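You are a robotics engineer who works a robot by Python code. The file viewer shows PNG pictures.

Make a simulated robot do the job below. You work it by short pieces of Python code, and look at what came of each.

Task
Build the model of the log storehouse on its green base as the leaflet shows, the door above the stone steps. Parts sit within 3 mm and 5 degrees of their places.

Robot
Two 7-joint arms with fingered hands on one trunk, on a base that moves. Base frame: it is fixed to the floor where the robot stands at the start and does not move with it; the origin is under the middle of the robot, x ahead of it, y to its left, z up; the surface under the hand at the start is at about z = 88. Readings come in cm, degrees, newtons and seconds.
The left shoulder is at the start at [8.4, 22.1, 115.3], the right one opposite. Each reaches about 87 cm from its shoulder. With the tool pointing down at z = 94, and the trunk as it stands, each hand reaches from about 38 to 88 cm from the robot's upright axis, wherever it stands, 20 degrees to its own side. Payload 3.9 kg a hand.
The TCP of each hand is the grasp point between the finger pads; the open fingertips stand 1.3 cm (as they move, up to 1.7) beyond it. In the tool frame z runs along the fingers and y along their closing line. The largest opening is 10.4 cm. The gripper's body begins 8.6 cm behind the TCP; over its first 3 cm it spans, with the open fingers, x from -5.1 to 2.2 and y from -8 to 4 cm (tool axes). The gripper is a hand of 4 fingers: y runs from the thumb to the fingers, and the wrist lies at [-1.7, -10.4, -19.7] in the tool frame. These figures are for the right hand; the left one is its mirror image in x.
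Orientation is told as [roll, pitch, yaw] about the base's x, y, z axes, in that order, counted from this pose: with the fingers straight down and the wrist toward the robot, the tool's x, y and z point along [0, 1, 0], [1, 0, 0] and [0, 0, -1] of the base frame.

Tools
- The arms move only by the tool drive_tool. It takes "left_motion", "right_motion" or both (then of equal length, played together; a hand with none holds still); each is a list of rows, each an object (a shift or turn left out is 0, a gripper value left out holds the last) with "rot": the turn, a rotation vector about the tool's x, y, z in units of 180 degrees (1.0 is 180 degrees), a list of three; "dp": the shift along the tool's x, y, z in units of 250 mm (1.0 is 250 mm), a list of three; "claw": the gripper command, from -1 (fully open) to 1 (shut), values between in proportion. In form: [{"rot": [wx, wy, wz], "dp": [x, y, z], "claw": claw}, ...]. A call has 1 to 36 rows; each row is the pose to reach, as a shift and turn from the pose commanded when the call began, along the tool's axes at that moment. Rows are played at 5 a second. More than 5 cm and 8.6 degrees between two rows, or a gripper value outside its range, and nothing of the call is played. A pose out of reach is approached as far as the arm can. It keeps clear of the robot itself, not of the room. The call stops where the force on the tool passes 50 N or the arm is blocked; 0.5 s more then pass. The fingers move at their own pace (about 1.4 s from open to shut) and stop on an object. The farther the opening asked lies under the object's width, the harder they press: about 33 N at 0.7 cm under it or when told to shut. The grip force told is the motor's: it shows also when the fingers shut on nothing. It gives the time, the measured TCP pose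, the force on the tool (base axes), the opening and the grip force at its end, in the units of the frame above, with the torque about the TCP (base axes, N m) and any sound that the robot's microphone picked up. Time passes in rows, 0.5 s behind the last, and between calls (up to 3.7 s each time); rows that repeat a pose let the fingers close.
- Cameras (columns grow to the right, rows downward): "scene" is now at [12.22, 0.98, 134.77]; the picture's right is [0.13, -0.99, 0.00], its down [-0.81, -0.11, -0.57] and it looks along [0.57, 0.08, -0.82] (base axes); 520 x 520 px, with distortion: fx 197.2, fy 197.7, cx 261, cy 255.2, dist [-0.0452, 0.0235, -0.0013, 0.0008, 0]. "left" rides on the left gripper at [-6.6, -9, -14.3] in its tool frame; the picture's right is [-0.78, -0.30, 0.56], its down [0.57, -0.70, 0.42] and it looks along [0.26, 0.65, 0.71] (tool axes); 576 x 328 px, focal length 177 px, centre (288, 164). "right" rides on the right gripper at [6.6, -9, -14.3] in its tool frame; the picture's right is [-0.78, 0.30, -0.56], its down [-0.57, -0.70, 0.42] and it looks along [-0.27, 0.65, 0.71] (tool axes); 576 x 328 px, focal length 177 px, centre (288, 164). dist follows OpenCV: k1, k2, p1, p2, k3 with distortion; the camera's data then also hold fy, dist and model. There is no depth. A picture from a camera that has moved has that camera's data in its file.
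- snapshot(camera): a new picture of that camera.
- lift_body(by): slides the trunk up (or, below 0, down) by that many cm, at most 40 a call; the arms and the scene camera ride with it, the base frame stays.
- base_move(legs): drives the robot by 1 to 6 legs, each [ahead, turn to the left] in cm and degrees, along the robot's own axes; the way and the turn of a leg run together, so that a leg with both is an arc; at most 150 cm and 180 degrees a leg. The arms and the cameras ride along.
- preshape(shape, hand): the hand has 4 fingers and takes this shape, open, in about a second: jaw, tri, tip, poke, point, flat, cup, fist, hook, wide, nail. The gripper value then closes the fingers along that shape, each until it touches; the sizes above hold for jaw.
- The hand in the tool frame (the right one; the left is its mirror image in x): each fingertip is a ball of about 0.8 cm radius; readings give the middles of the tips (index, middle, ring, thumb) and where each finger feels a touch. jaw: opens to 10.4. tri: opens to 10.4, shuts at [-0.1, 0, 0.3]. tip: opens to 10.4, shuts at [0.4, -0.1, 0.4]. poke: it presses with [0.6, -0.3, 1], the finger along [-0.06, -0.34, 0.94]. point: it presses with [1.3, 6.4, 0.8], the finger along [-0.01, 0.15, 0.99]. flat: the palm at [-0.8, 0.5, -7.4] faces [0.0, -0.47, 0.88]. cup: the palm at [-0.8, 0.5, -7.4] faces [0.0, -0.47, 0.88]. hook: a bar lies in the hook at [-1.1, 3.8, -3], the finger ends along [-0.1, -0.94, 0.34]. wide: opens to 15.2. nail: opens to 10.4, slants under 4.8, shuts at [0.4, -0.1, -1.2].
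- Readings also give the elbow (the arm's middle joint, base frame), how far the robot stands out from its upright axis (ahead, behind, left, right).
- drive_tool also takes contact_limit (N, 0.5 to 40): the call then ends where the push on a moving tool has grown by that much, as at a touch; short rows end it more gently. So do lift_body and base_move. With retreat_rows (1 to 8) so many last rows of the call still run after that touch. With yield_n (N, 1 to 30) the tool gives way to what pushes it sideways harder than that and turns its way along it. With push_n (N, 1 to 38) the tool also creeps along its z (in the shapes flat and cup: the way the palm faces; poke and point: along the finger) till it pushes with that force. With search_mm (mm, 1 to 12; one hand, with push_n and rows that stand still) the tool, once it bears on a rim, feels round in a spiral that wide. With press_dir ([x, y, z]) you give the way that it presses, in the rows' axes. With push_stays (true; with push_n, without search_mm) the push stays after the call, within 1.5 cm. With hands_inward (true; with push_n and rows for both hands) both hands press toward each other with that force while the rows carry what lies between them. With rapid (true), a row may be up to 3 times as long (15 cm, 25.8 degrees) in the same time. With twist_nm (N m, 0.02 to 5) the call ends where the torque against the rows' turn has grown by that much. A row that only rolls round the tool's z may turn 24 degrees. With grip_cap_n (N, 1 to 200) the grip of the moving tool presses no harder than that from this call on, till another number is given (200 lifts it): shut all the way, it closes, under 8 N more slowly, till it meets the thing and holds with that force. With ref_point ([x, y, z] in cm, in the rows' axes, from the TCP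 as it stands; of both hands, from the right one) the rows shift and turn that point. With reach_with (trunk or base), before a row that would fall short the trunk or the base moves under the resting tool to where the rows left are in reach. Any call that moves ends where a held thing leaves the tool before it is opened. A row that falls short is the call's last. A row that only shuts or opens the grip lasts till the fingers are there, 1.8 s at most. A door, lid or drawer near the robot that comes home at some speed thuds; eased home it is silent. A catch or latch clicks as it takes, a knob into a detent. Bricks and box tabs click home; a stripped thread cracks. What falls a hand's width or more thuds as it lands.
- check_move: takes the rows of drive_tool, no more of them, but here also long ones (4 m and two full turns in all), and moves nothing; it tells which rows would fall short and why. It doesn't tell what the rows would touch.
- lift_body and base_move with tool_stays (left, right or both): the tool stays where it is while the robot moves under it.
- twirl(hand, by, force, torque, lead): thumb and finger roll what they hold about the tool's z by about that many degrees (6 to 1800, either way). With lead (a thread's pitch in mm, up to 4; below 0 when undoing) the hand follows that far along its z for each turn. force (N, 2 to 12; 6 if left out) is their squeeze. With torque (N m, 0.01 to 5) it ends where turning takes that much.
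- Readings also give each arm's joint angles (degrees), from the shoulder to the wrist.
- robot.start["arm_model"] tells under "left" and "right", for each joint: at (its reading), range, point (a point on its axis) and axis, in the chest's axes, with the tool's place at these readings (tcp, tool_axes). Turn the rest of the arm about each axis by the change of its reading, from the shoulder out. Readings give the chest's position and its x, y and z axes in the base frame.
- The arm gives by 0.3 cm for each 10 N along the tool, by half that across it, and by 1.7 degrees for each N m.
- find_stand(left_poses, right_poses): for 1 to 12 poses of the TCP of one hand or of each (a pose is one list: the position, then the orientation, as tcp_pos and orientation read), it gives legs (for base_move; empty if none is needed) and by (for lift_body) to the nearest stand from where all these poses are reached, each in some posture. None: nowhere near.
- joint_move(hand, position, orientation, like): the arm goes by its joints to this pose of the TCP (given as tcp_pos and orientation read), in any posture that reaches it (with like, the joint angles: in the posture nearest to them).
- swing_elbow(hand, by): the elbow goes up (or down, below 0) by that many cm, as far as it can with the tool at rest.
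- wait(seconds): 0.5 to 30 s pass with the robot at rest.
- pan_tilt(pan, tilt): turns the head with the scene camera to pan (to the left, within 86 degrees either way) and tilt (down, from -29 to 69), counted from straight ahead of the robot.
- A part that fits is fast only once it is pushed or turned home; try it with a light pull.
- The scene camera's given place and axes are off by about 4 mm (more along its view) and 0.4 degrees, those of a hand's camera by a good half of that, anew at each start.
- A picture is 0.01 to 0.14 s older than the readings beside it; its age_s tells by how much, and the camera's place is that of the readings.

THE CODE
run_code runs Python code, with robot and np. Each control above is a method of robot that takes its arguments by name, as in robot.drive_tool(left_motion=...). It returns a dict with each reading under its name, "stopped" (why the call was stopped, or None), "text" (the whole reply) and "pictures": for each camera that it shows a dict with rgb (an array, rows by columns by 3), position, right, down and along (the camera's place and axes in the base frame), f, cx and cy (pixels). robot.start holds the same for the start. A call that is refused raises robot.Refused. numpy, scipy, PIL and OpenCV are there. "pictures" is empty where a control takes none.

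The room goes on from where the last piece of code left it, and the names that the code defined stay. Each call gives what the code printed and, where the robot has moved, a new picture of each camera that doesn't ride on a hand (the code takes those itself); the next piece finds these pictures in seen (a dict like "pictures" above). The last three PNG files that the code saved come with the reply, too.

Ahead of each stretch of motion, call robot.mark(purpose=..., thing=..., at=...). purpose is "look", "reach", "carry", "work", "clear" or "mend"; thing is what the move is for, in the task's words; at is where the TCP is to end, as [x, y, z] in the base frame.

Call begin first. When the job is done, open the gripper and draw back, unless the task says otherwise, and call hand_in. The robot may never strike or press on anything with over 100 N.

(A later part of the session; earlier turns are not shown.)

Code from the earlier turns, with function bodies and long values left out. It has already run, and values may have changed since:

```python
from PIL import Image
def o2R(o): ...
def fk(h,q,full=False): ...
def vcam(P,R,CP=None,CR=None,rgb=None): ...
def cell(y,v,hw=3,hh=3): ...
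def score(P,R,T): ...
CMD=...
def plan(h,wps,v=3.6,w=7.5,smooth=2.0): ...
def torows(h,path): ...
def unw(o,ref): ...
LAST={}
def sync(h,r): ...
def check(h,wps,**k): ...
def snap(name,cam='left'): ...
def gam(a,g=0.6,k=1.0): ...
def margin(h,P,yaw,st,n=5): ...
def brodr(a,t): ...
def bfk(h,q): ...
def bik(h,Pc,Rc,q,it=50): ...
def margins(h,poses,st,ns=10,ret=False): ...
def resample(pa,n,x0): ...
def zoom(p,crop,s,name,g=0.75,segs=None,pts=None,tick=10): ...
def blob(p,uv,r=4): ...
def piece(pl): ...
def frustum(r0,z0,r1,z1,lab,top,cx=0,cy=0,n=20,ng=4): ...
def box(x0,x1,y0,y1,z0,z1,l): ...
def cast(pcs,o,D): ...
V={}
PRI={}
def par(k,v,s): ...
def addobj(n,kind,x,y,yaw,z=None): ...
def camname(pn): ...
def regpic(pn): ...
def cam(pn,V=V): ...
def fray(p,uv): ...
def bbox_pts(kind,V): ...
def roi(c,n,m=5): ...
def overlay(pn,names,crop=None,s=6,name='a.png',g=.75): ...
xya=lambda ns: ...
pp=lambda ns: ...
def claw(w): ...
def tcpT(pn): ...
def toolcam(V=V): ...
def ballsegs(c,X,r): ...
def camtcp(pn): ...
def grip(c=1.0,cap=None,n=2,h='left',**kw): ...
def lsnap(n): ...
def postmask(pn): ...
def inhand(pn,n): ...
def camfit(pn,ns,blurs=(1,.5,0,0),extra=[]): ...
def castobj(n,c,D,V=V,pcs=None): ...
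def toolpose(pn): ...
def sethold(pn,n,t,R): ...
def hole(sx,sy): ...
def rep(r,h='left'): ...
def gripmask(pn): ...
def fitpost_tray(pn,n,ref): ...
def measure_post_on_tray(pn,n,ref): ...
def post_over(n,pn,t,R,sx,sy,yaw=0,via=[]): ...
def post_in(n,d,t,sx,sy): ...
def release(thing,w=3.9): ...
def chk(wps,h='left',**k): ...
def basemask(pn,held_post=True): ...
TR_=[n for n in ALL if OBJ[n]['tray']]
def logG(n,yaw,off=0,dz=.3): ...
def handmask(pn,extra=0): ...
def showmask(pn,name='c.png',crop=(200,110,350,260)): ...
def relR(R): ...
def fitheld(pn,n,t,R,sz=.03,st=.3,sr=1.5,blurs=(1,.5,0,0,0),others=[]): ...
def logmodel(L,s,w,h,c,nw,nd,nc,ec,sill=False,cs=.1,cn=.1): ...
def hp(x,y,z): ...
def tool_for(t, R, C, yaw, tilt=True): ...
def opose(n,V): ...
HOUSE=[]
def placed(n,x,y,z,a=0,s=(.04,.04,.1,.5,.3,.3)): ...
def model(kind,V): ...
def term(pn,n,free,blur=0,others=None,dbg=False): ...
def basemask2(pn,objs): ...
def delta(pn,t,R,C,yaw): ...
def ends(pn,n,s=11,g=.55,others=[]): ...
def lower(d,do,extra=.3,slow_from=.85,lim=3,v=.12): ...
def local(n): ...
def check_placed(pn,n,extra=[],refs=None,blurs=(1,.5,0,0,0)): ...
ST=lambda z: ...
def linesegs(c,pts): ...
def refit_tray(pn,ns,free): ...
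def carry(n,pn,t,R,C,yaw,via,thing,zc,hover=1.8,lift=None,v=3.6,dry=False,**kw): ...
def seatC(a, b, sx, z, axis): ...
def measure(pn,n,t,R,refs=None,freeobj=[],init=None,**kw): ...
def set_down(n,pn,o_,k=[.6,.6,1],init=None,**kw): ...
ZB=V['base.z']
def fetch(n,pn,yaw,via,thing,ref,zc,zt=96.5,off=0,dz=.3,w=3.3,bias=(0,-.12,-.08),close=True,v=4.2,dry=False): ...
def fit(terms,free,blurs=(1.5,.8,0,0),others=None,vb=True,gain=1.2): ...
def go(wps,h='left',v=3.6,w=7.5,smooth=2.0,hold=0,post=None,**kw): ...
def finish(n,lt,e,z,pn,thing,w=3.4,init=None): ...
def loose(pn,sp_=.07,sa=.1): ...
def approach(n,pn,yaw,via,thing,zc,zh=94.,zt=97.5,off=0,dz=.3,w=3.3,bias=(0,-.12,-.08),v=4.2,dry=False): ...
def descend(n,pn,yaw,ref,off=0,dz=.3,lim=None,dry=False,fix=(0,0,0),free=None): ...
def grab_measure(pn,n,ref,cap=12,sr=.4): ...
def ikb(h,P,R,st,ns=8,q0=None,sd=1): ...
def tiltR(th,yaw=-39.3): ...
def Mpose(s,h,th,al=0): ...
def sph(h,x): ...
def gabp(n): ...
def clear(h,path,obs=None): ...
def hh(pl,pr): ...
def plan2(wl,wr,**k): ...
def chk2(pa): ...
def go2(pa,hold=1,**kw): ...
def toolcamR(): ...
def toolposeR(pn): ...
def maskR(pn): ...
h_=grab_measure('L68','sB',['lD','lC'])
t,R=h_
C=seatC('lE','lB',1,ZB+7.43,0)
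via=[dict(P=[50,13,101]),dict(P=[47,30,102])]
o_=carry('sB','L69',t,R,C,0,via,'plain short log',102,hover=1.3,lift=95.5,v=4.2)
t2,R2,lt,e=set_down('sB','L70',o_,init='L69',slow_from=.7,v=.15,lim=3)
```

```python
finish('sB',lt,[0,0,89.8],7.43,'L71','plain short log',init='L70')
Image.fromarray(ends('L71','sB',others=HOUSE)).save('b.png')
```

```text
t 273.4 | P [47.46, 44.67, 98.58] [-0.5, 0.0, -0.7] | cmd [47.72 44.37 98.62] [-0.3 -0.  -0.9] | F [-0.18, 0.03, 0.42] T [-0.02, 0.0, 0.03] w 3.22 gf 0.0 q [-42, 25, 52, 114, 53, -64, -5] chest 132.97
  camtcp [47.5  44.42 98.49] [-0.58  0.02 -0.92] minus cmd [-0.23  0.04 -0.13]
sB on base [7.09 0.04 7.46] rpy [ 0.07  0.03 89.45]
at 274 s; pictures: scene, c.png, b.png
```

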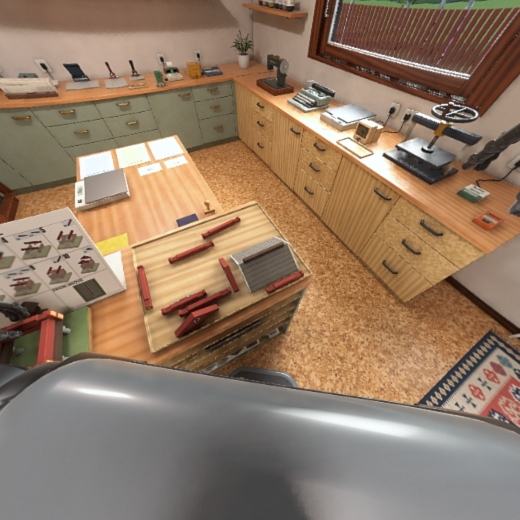

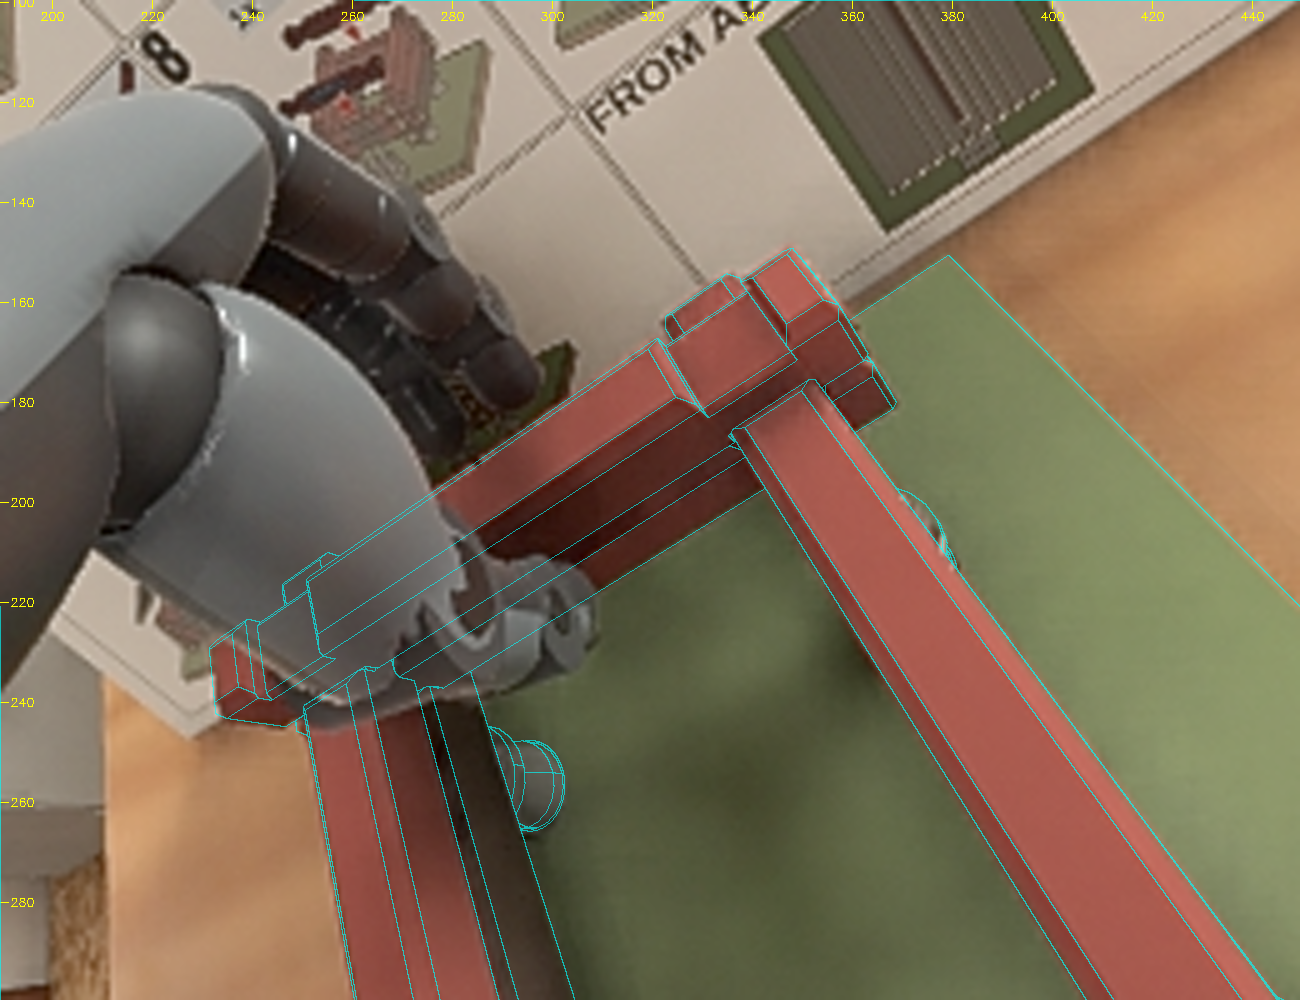

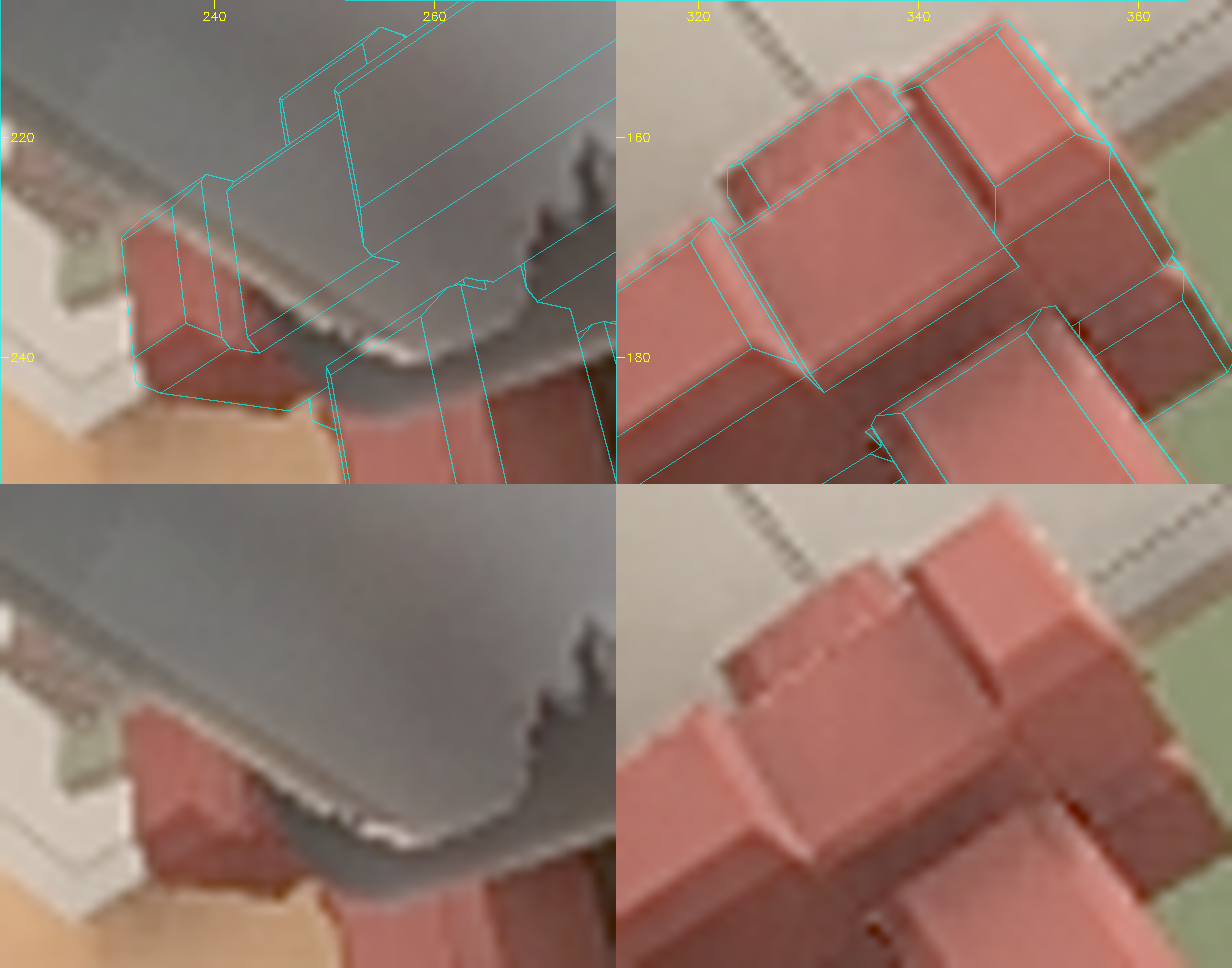

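```python
print(opose('g1',V),opose('d3',V)[1],opose('lF',V)[1])
for via in ([dict(P=[46,20,103],o=[0,0,-8]),dict(P=[38,0,99],o=[0,0,-8])],[dict(P=[48,15,103],o=[0,0,-20]),dict(P=[39,-3,98],o=[0,0,-10])]):
    for zt in(97,95):
        approach('lF','L72',0,via,'long red log',103,zh=93.4,zt=zt,dz=.15,w=3.1,off=-3.95,dry=True)
for z in(133,136,139,142):
    print(z,[ikb('left',P,o2R(o),ST(z),30)[0].round() for P,o in(([34,-5.5,97],[0,0,0]),([34,-5.5,90.3],[0,0,0]),([37.3,4.8,90.3],[0,0,-180]),([27.7,-28.4,90.3],[0,0,0]),([27.7,-28.4,101],[0,0,0]),([29.6,3.2,93],[0,0,9.6]),([29.6,3.2,93],[0,0,-170.4]),([33.2,44.8,100.8],[0,0,0]),([33.2,44.8,106],[0,0,0]),([33.2,44.8,111],[0,0,0]),([40,44.8,111],[0,0,-90]),([40,44.8,118],[0,0,-90]),([38.5,-26,98],[0,0,0]),([62.4,-18.6,90.3],[0,0,7]))])
```

```text
(array([[-0.17, -0.99,  0.  ],
       [ 0.99, -0.17,  0.  ],
       [ 0.  ,  0.  ,  1.  ]]), array([29.62,  3.25, 88.65])) [37.31  4.8  89.82] [34.06 -1.51 89.82]
21 rows: row 12, 13, 14, 15, 16, 17, 18, 19, 20, 21 (row 12: the arm would meet the robot's body; short by 0.3 cm and 0.0 degrees; another posture of the arm reaches the last pose; with reach_with the robot looks for a place from which the [34.04 -5.7  90.24] -0.8346990847836764
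21 rows: row 13, 14, 15, 16, 17, 18, 19, 20, 21 (row 13: the arm would meet the robot's body; short by 2.4 cm and 0.0 degrees; another posture of the arm reaches the last pose; with reach_with the robot looks for a place from which the row [34.04 -5.7  90.24] -0.8346990847836764
OK [34.04 -5.7  90.24] -0.8346990847836764
OK [34.04 -5.7  90.24] -0.8346990847836764
133 [array([10.]), array([19.]), array([29.]), array([23.]), array([21.]), array([7.]), array([12.]), array([20.]), array([28.]), array([28.]), array([15.]), array([5.]), array([27.]), array([46.])]
136 [array([14.]), array([25.]), array([33.]), array([24.]), array([21.]), array([12.]), array([16.]), array([16.]), array([34.]), array([28.]), array([15.]), array([15.]), array([28.]), array([48.])]
139 [array([18.]), array([30.]), array([37.]), array([24.]), array([22.]), array([18.]), array([21.]), array([17.]), array([14.]), array([28.]), array([16.]), array([15.]), array([24.]), array([53.])]
142 [array([24.]), array([36.]), array([38.]), array([27.]), array([23.]), array([23.]), array([26.]), array([17.]), array([27.]), array([21.]), array([16.]), array([15.]), array([30.]), array([55.])]
at 277 s; pictures: scene
```

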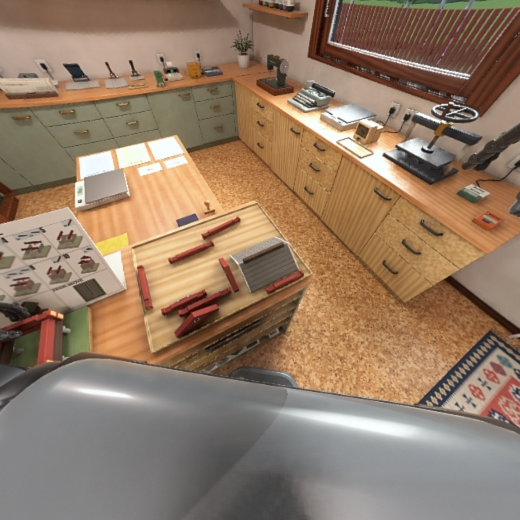

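```python
robot.mark(purpose='clear',thing='plain short log',at=(CMD['left']['P']+[0,0,4.5]).tolist())
z0=LAST['r']['left_tcp_pos'][2];r=robot.lift_body(by=4.5);dz_=r['left_tcp_pos'][2]-z0;print(dz_,r['stopped'])
for h in CMD:CMD[h]['P'][2]+=4.5
rep(r)
res=approach('lF','L72',0,[dict(P=[47,17,103],o=[0,0,-18]),dict(P=[39,-2,99],o=[0,0,-8])],'long red log',CMD['left']['P'][2],zh=93.4,zt=96.5,dz=.15,w=3.1,off=-3.95)
if res:descend('lF','L72',0,['lC','g2','d3'],dz=.15,off=-3.95,dry=True);overlay('L72',TR_,(190,100,450,320),5,'a.png')
```

```text
4.420000000000002 None
t 278.1 | P [47.4, 44.56, 103.0] [-0.6, 0.0, -0.7] | cmd [ 47.72  44.37 103.12] [-0.3 -0.  -0.9] | F [-0.7, 0.6, 0.1] T [-0.01, -0.01, 0.03] w 3.22 gf 0.1 q [-42, 25, 52, 114, 53, -64, -5] chest 137.43
OK [34.04 -5.7  90.24] -0.8346990847836764
t 282.2 | P [33.71, -5.5, 93.43] [-0.2, -0.2, -0.6] | cmd [34.04 -5.7  93.4 ] [ 0.   0.  -0.8] | F [-0.5, 0.6, -0.2] T [-0.03, 0.01, 0.02] w 3.0 gf 0.1 q [-28, 12, -35, 122, -38, -76, 67] chest 137.46
elbow [4.16, 24.87, 111.12] tips [[-0.87, 2.38, 0.44], [1.07, 2.27, 0.34], [3.0, -0.7, -5.36], [-0.01, -2.39, 0.31]]
  camtcp [33.89 -5.65 93.49] [-0.37 -0.24 -0.6 ] minus cmd [-0.15  0.05  0.09]
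lF [34.06 -1.43 89.82] 90.3
shift [ 0.11  0.04 -3.08] turn -0.2
at 283 s; pictures: scene, b.png, a.png
```

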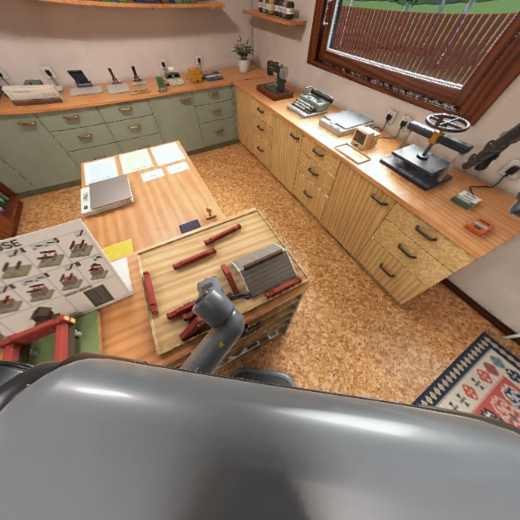

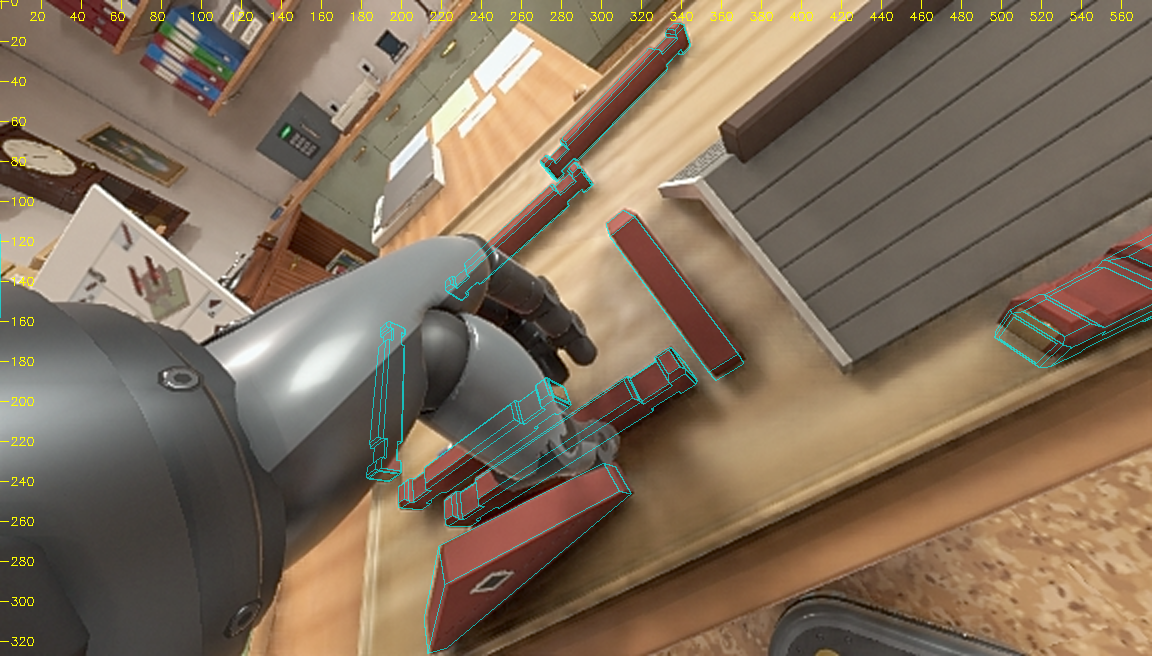

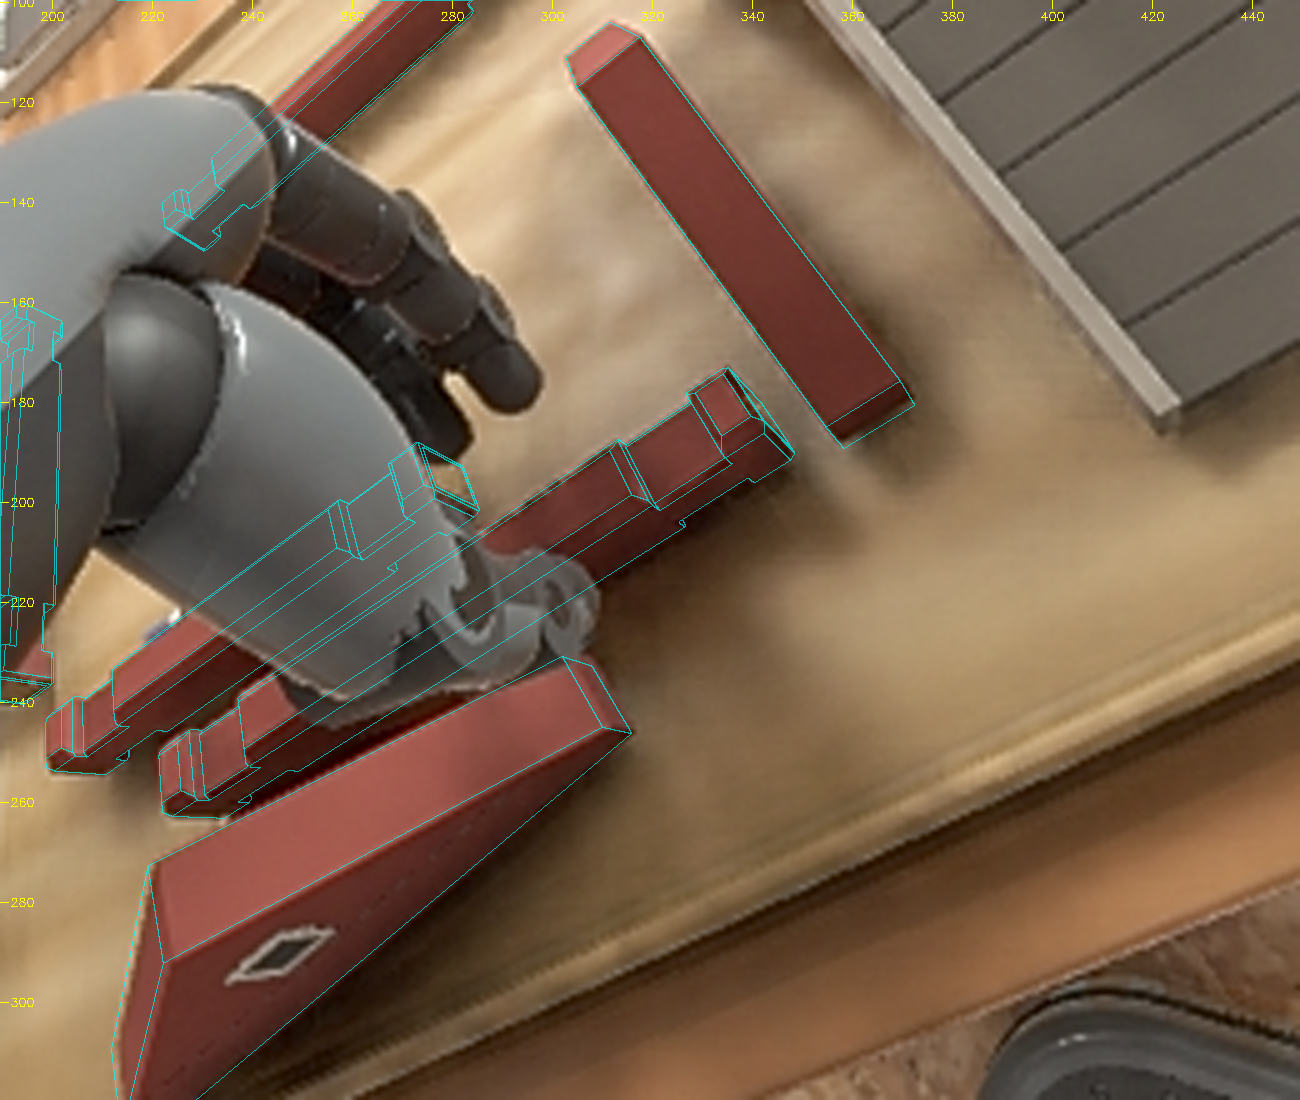

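```python
descend('lF','L72',0,['lC','g2','d3','g1'],dz=.15,off=-4.05)
h_=grab_measure('L73','lF',['lC','g2','d3','g1']);overlay('L73',TR_+['lF'],(190,100,450,320),5,'b.png')
```

```text
lF [34.07 -1.4  89.82] 90.26
shift [ 0.14 -0.04 -3.16] turn -0.16
t 287.4 | P [34.0, -5.61, 90.32] [-0.2, -0.2, -0.7] | cmd [34.17 -5.74 90.24] [ 0.  0. -1.] | F [-0.04, -0.18, 0.46] T [-0.02, 0.0, 0.01] w 0.95 gf 11.7 q [-27, 13, -35, 116, -38, -72, 71] chest 137.57
    left_touch [[-0.79, 0.66, 0.51], [1.15, 0.69, 0.38], None, [-0.06, -1.09, 0.38]]
tips [[-0.84, 1.17, 0.5], [1.11, 1.35, 0.39], [2.97, -0.72, -6.02], [0.09, -1.63, 0.3]]
  camtcp [34.05 -5.73 90.34] [-0.2  -0.26 -0.66] minus cmd [-0.12  0.01  0.09]
L73 in hand [ 4.29 -0.16  0.48] yaw/tilt/roll [ 0.7  -0.26  0.56] tool [34.07 -5.66 90.32] [-0.2  -0.23 -0.7 ]
at 288 s; pictures: scene, a.png, b.png
```

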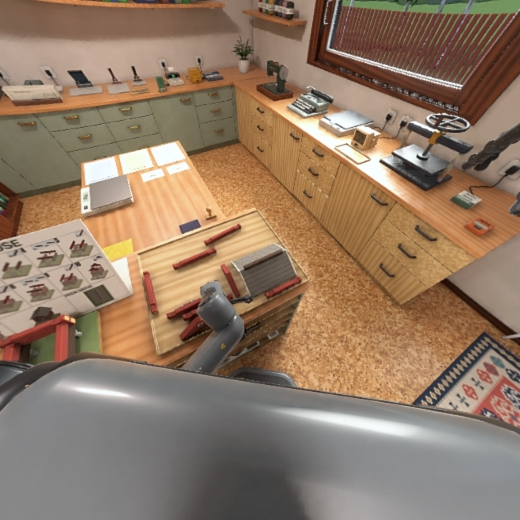

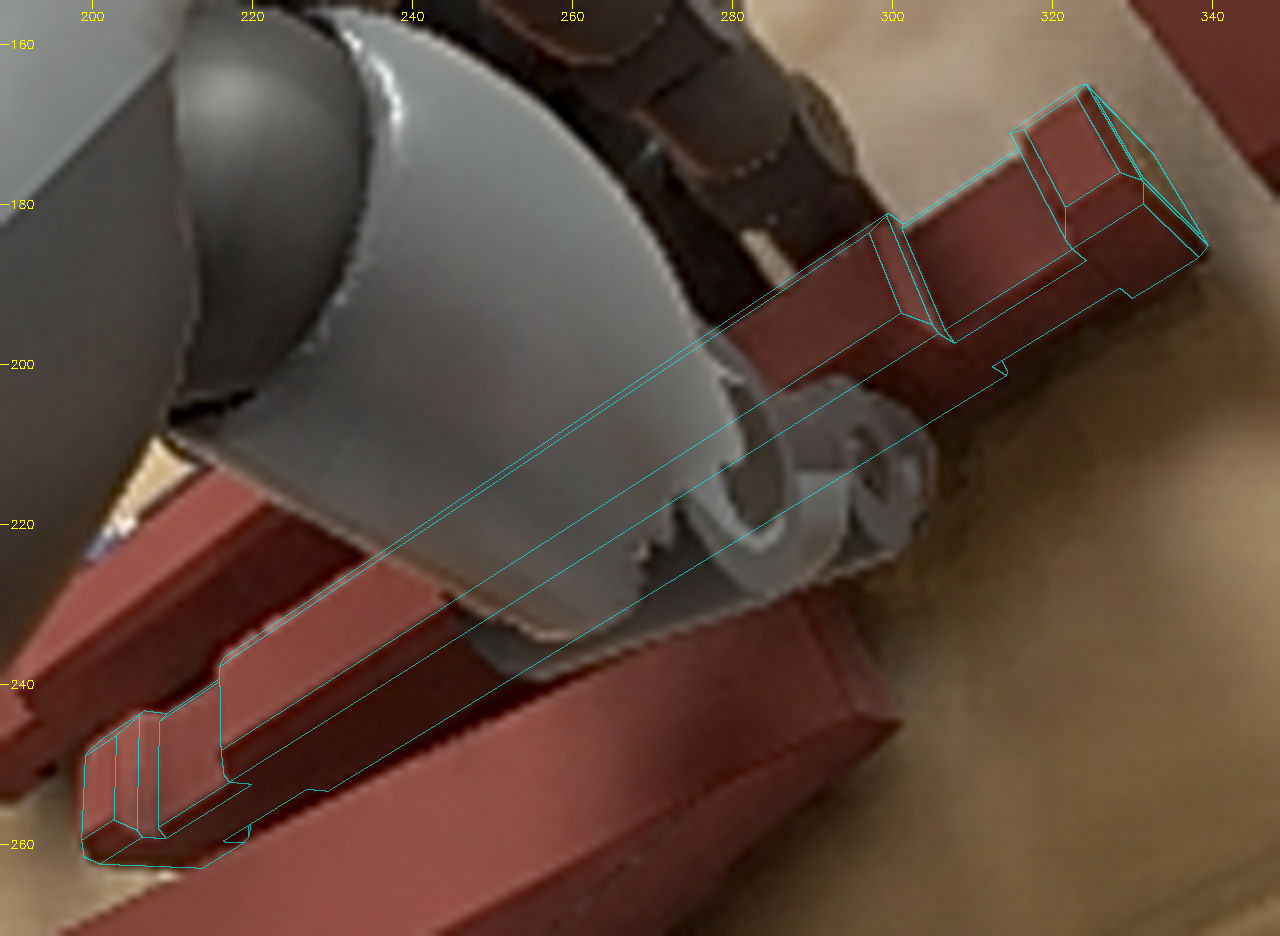

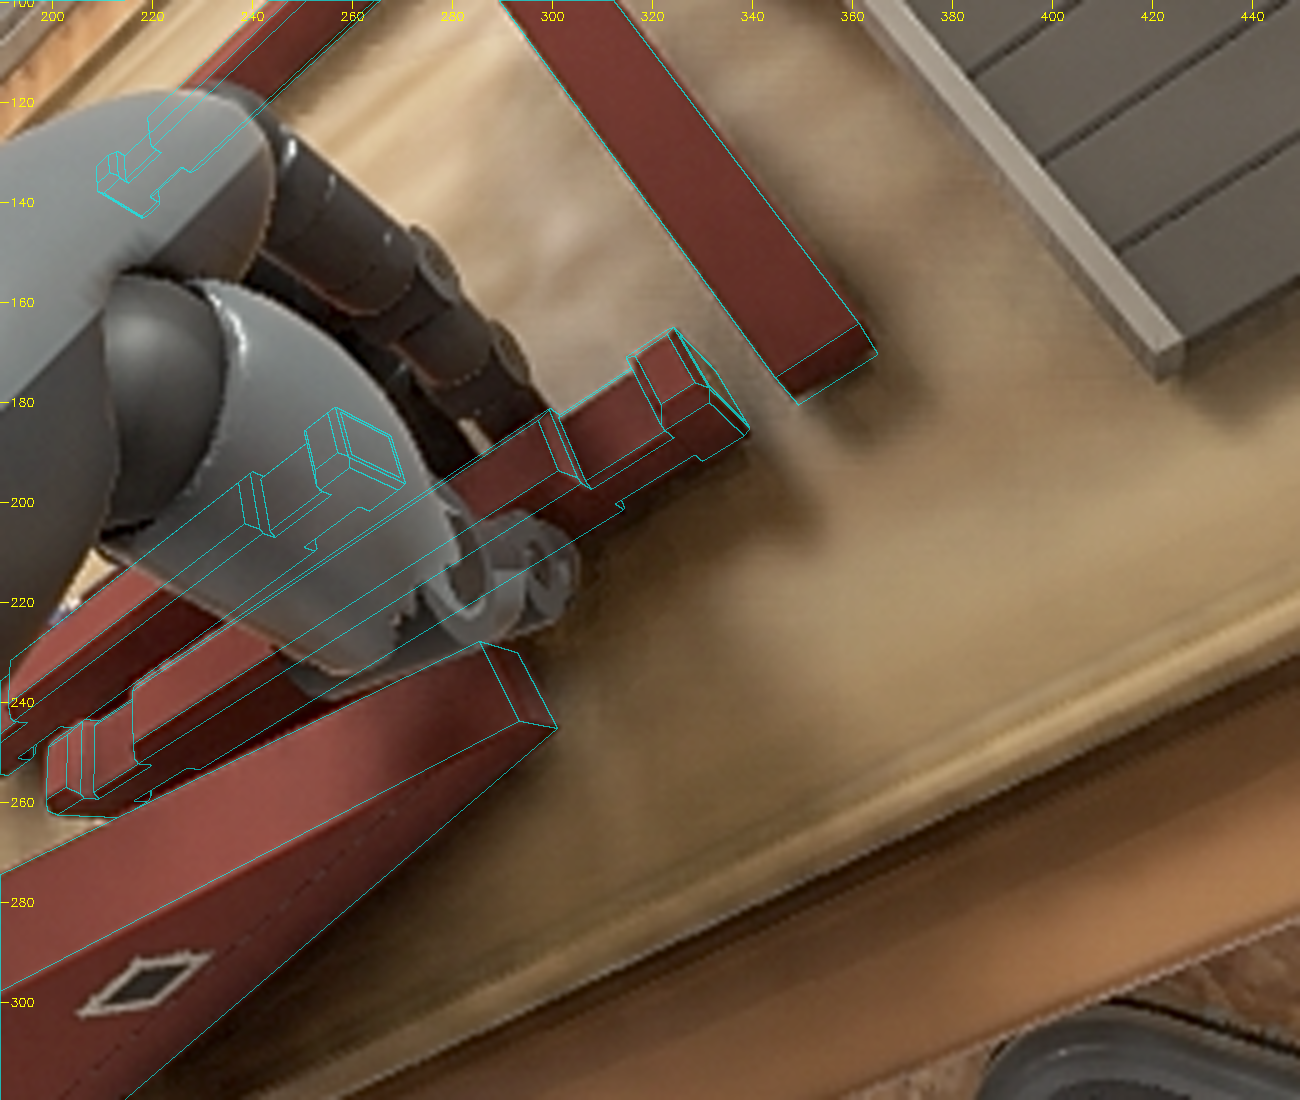

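```python
t,R=h_
C=seatC('d2','sB',1,ZB+8.63,1);print(C)
via=[dict(P=[37,4,100],o=[0,0,-35]),dict(P=[38,24,103],o=[0,0,-80])]
o_=carry('lF','L74',t,R,C,-90,via,'long red log',103,hover=1.4,lift=95.5,v=4.2,st=.6)
```

```text
notches [33.22 50.2 ] [47.3  50.33] span 14.08 z 97.98
[40.26 50.27 99.18]
23 rows: row 10, 11 (row 10: joint 1, 4 at its end (1 is at the shoulder); short by 1.8 cm and 4.0 degrees; another posture of the arm reaches the last pose; with reach_with the robot looks for a place from which the rows are in reach)
at 290 s; pictures: scene
```

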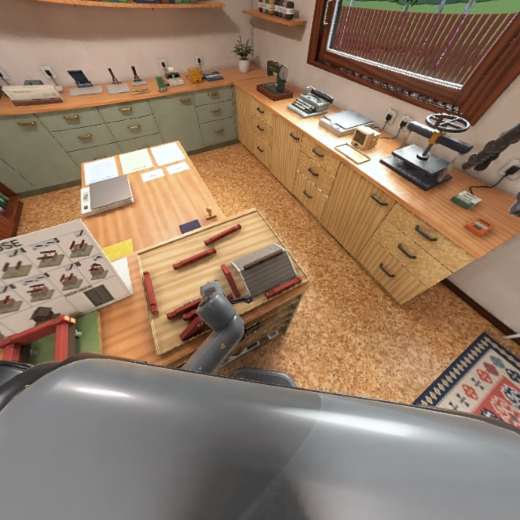

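```python
for via in ([dict(P=[41,0,99.5],o=[0,0,-30]),dict(P=[41,22,103],o=[0,0,-82])],[dict(P=[44,0,99.5],o=[0,0,-35]),dict(P=[43,20,103],o=[0,0,-85])],[dict(P=[44,-2,99.5],o=[0,0,-50]),dict(P=[43,16,102],o=[0,0,-90])]):
    carry('lF','L74',t,R,C,-89.6,via,'long red log',103,hover=1.4,lift=95.5,v=4.2,dry=True)
```

```text
OK
OK
OK
at 293 s; pictures: scene
```

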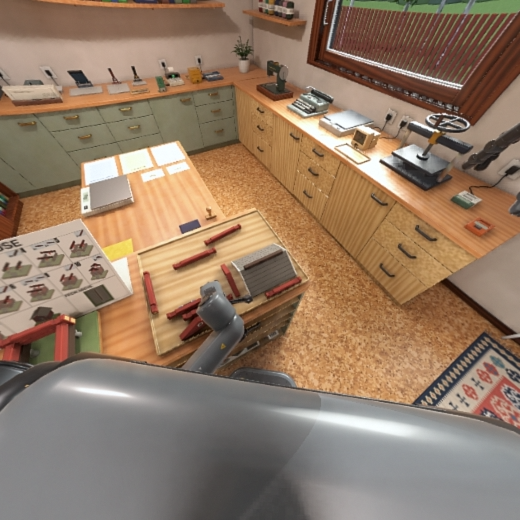

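```python
via=[dict(P=[41,0,99.5],o=[0,0,-30]),dict(P=[41,22,103],o=[0,0,-82])]
o_=carry('lF','L74',t,R,C,-89.5,via,'long red log',103,hover=1.5,lift=95.5,v=4.2,st=.6)
```

```text
OK
t 299.9 | P [35.47, 50.12, 101.04] [-0.5, -0.2, -88.8] | cmd [ 35.98  50.03 101.18] [ -0.3   0.  -88.9] | F [-0.3, 0.1, -0.9] T [-0.03, 0.0, 0.01] w 0.91 gf 12.5 q [-50, 45, 54, 82, 102, -100, -106] chest 137.66
    left_touch [[-0.92, 0.72, 0.53], [1.12, 0.7, 0.35], None, [-0.03, -1.06, 0.34]]
elbow [7.83, 42.35, 126.62] tips [[-0.84, 1.17, 0.5], [1.11, 1.35, 0.39], [2.97, -0.37, -6.43], [0.09, -1.63, 0.3]]
  camtcp [ 35.52  50.1  101.01] [ -0.63  -0.25 -88.8 ] minus cmd [-0.46  0.07 -0.17]
camcorr [-0.06  0.   -0.03 -0.05 -0.1   0.11]
L74 in hand [ 4.33 -0.22  0.48] yaw/tilt/roll [ 1.05 -0.53  0.76] tool [ 35.6   50.11 101.08] [ -0.47  -0.24 -88.81]
delta [ 0.35 -0.17 -1.38] dori [-0.06  0.24  0.25]
at 300 s; pictures: scene, a.png
```

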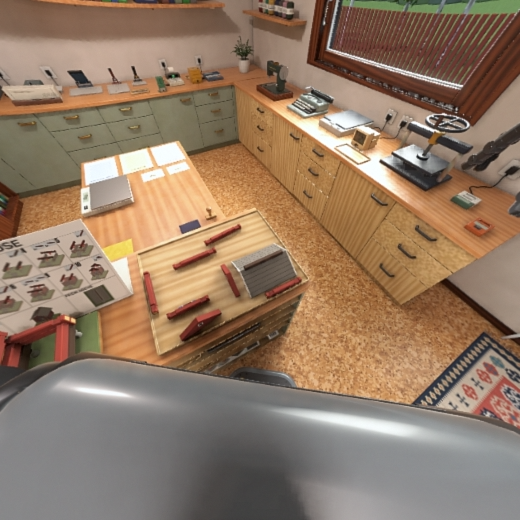

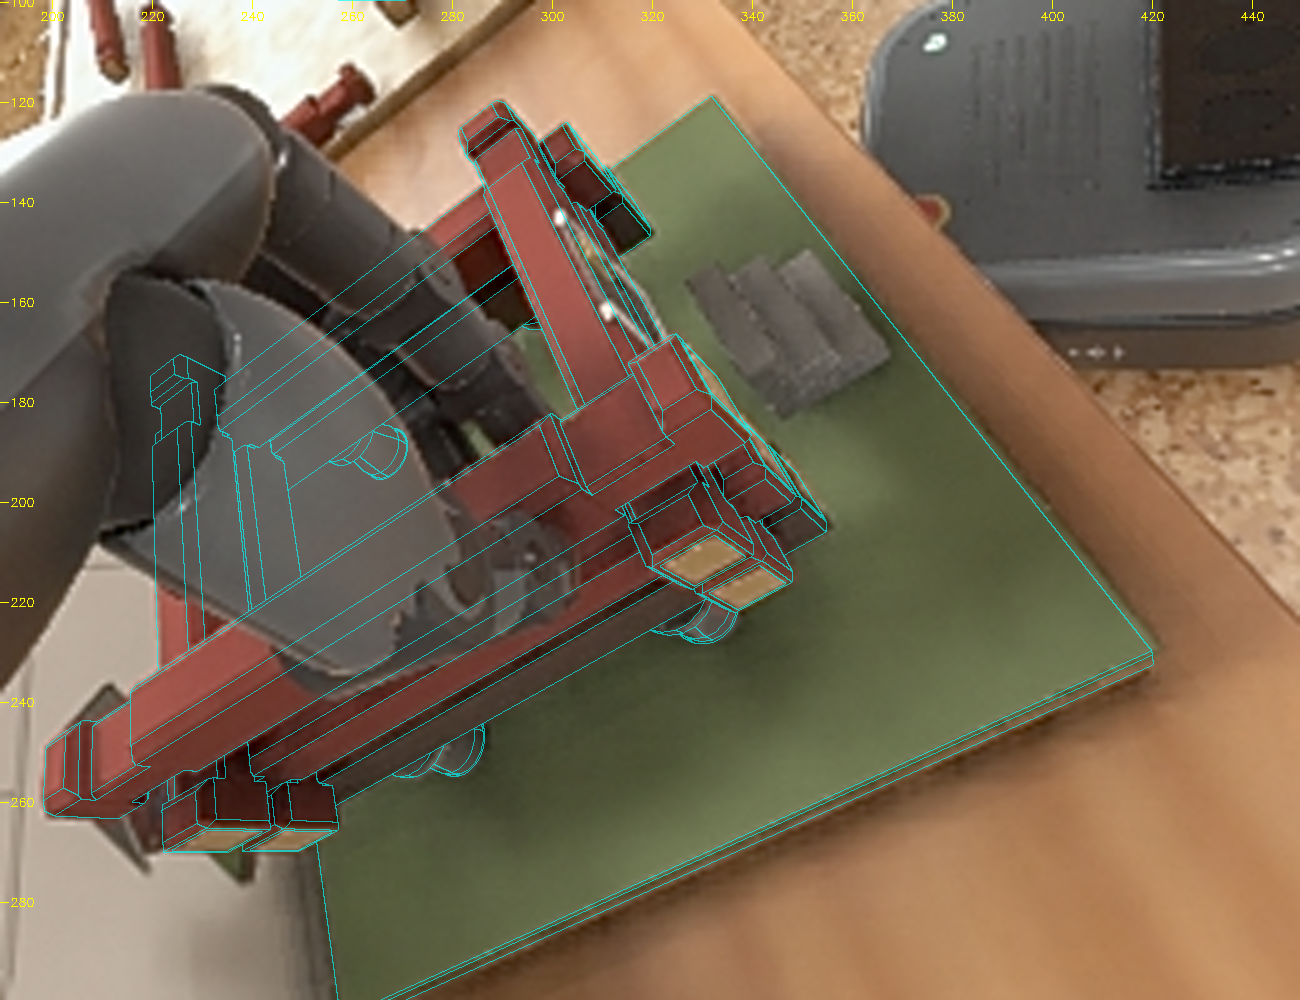

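```python
t2,R2,lt,e=set_down('lF','L75',o_,init='L74',slow_from=.75,v=.15,lim=3)
```

```text
t 304.9 | P [36.01, 50.08, 99.68] [-0.2, 0.1, -88.3] | cmd [36.33 49.86 99.68] [ -0.3   0.1 -88.6] | F [-0.1, 0.6, 1.4] T [-0.02, 0.0, 0.02] w 1.0 gf 12.2 q [-49, 44, 53, 82, 100, -98, -106] chest 137.66
   STOP: stopped in row 10 (left hand): the force on the tool changed by as much as was asked; the commanded pose now lies on the row's line, as far along as the tool got
    left_touch [[-0.75, 0.61, 0.33], [1.12, 0.68, 0.38], None, [0.06, -1.1, 0.31]]
height above seat -0.12
tips [[-0.85, 1.2, 0.36], [1.14, 1.17, 0.44], [2.97, -0.37, -6.43], [0.01, -1.65, 0.34]]
  camtcp [35.96 49.79 99.54] [ -0.37   0.12 -88.34] minus cmd [-0.37 -0.07 -0.15]
camcorr [-0.01 -0.02 -0.15 -0.04 -0.16  0.1 ]
L75 in hand [ 4.33 -0.22  0.49] yaw/tilt/roll [ 0.49 -0.29  0.86] tool [35.97 49.86 99.68] [ -0.18   0.09 -88.32]
lF on base [0.13 5.4  8.63] rpy [ 0.95 -0.11  1.3 ]
at 305 s; pictures: scene, a.png, b.png
```

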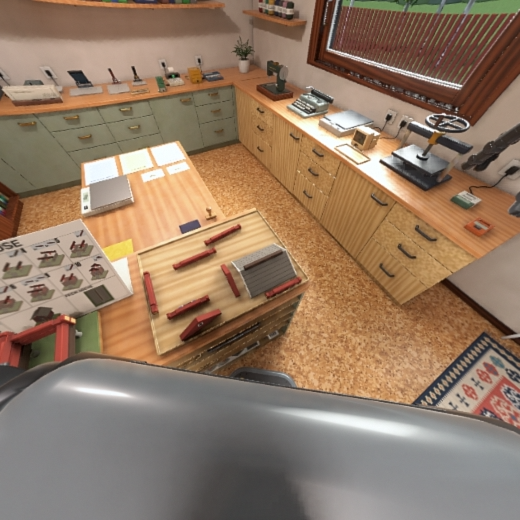

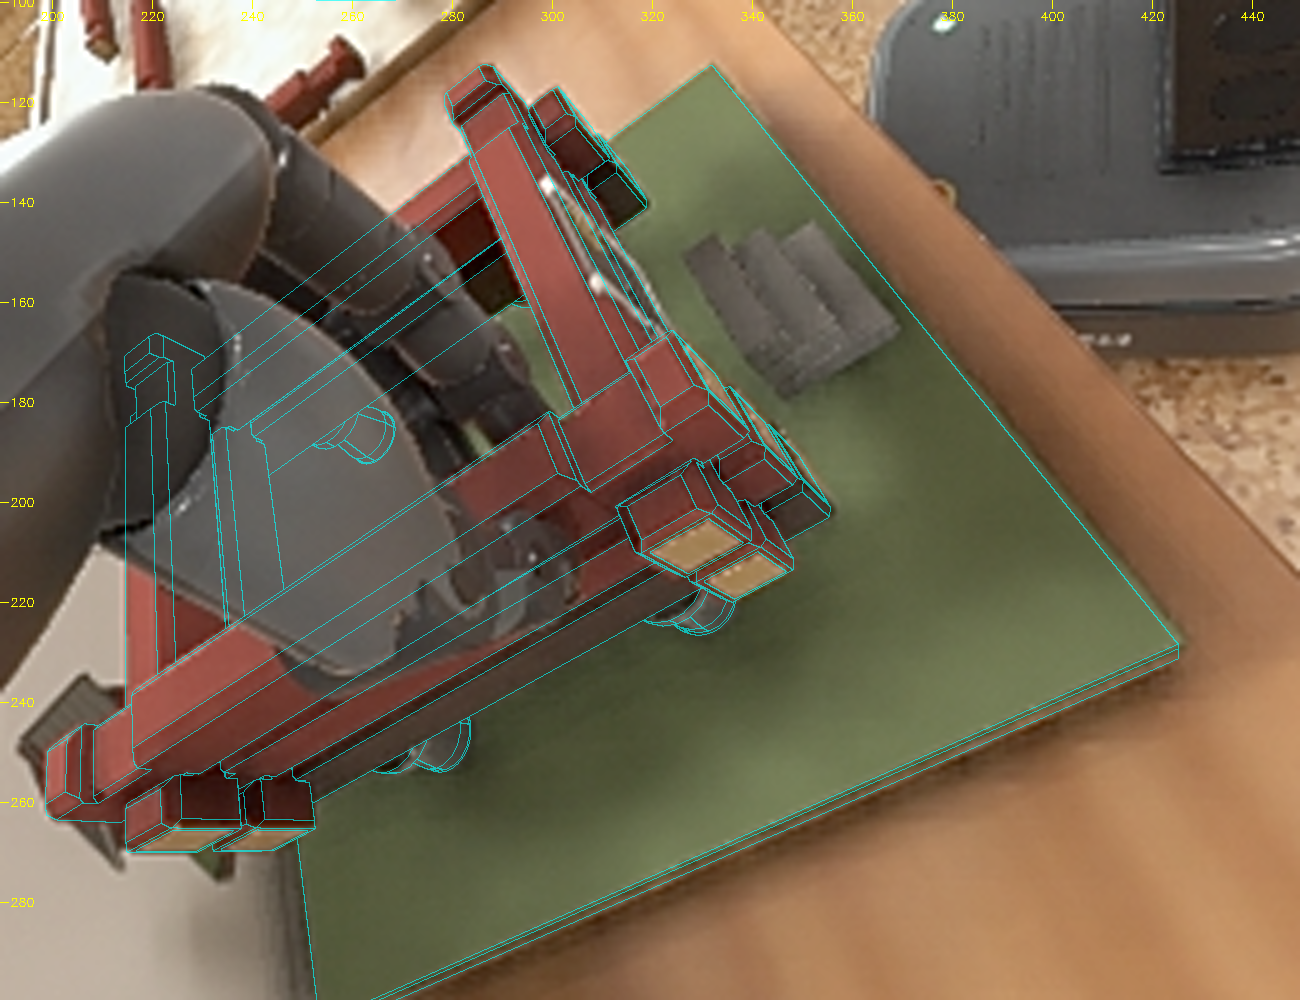

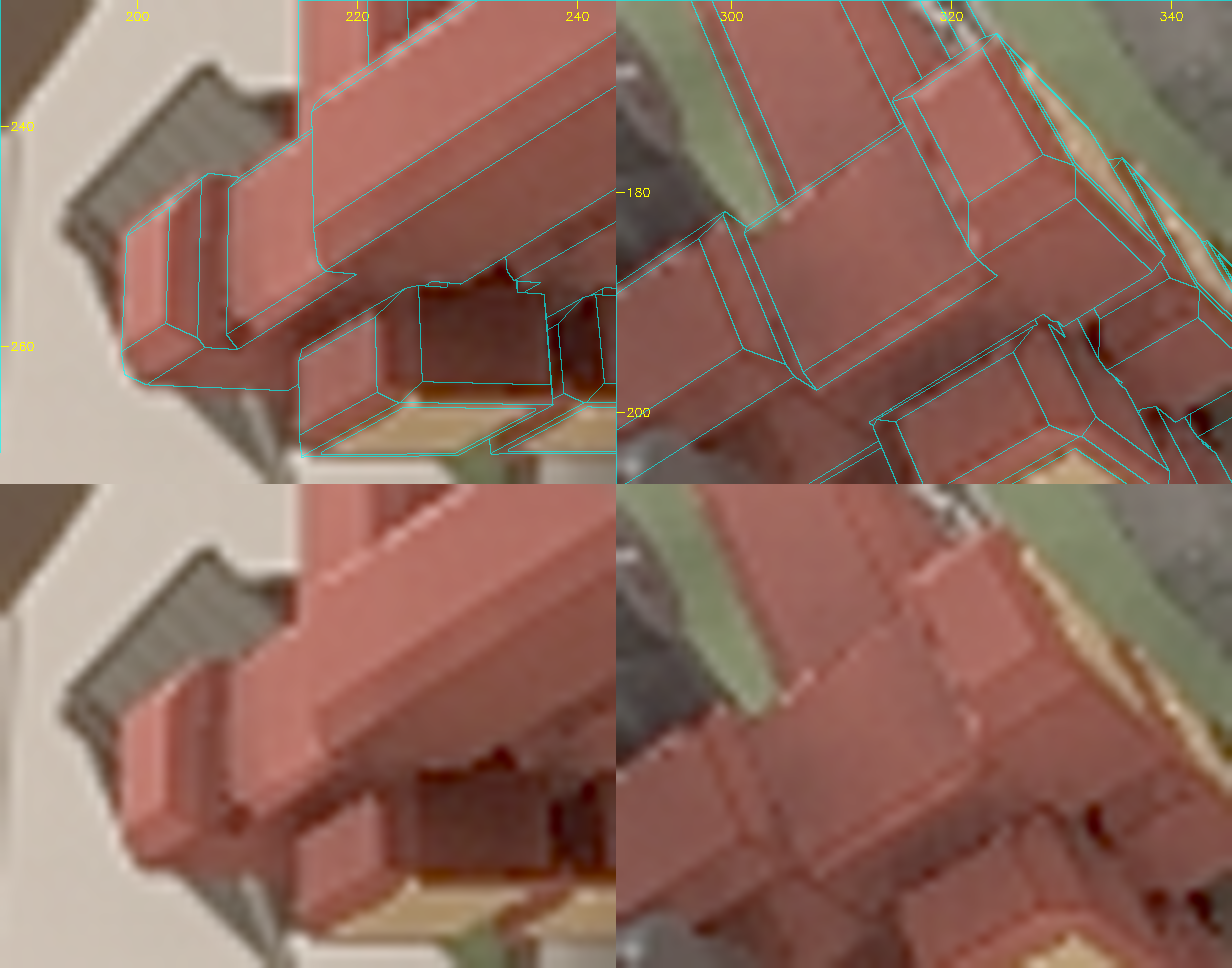

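```python
finish('lF',lt,e,8.63,'L76','long red log',init='L75',w=3.2)
def survey(pn,ns,keys='xya',s=(.15,.15,.8),extra=[]):
    for n in ns:
        for k,s_ in zip('xya',s):PRI[n+'.'+k]=(V[n+'.'+k],s_)
    pns=[pn] if isinstance(pn,str) else pn
    for p_ in pns:basemask2(p_,HOUSE)
    fit([(p_,m) for p_ in pns for m in ['base']+HOUSE],pp(pns)+[n+'.'+k for n in ns for k in keys]+extra,blurs=(.6,.3,0,0),vb=False,gain=1.3,others=HOUSE)
    for n in ns:local(n)
survey('L76',['lF','d2','sB','lE','d1','sA','sill1']);overlay('L76',['base']+HOUSE,(190,100,450,300),5,'c.png')
```

```text
t 306.9 | P [36.03, 50.09, 99.64] [-0.2, 0.2, -88.3] | cmd [36.33 49.86 99.68] [ -0.3   0.1 -88.6] | F [-0.04, -0.14, 0.34] T [-0.02, 0.02, -0.01] w 3.23 gf 0.0 q [-49, 44, 53, 82, 100, -98, -106] chest 137.66
  camtcp [35.98 49.8  99.5 ] [ -0.37   0.13 -88.32] minus cmd [-0.35 -0.06 -0.19]
lF on base [0.13 5.42 8.61] rpy [-0.01 -0.04  1.3 ]
lF on base [0.13 5.39 8.63] rpy [0.  0.  1.2]
d2 on base [-6.92 -0.15  7.43] rpy [ 0.    0.   89.98]
sB on base [ 7.04 -0.02  7.43] rpy [ 0.    0.   89.18]
lE on base [0.03 5.45 6.23] rpy [0.   0.   0.31]
d1 on base [-7.01 -0.08  5.04] rpy [ 0.    0.   90.05]
sA on base [7.   0.01 5.04] rpy [ 0.    0.   89.97]
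sill1 on base [-0.02  5.5   3.84] rpy [0.   0.   0.49]
at 307 s; pictures: scene, c.png
```

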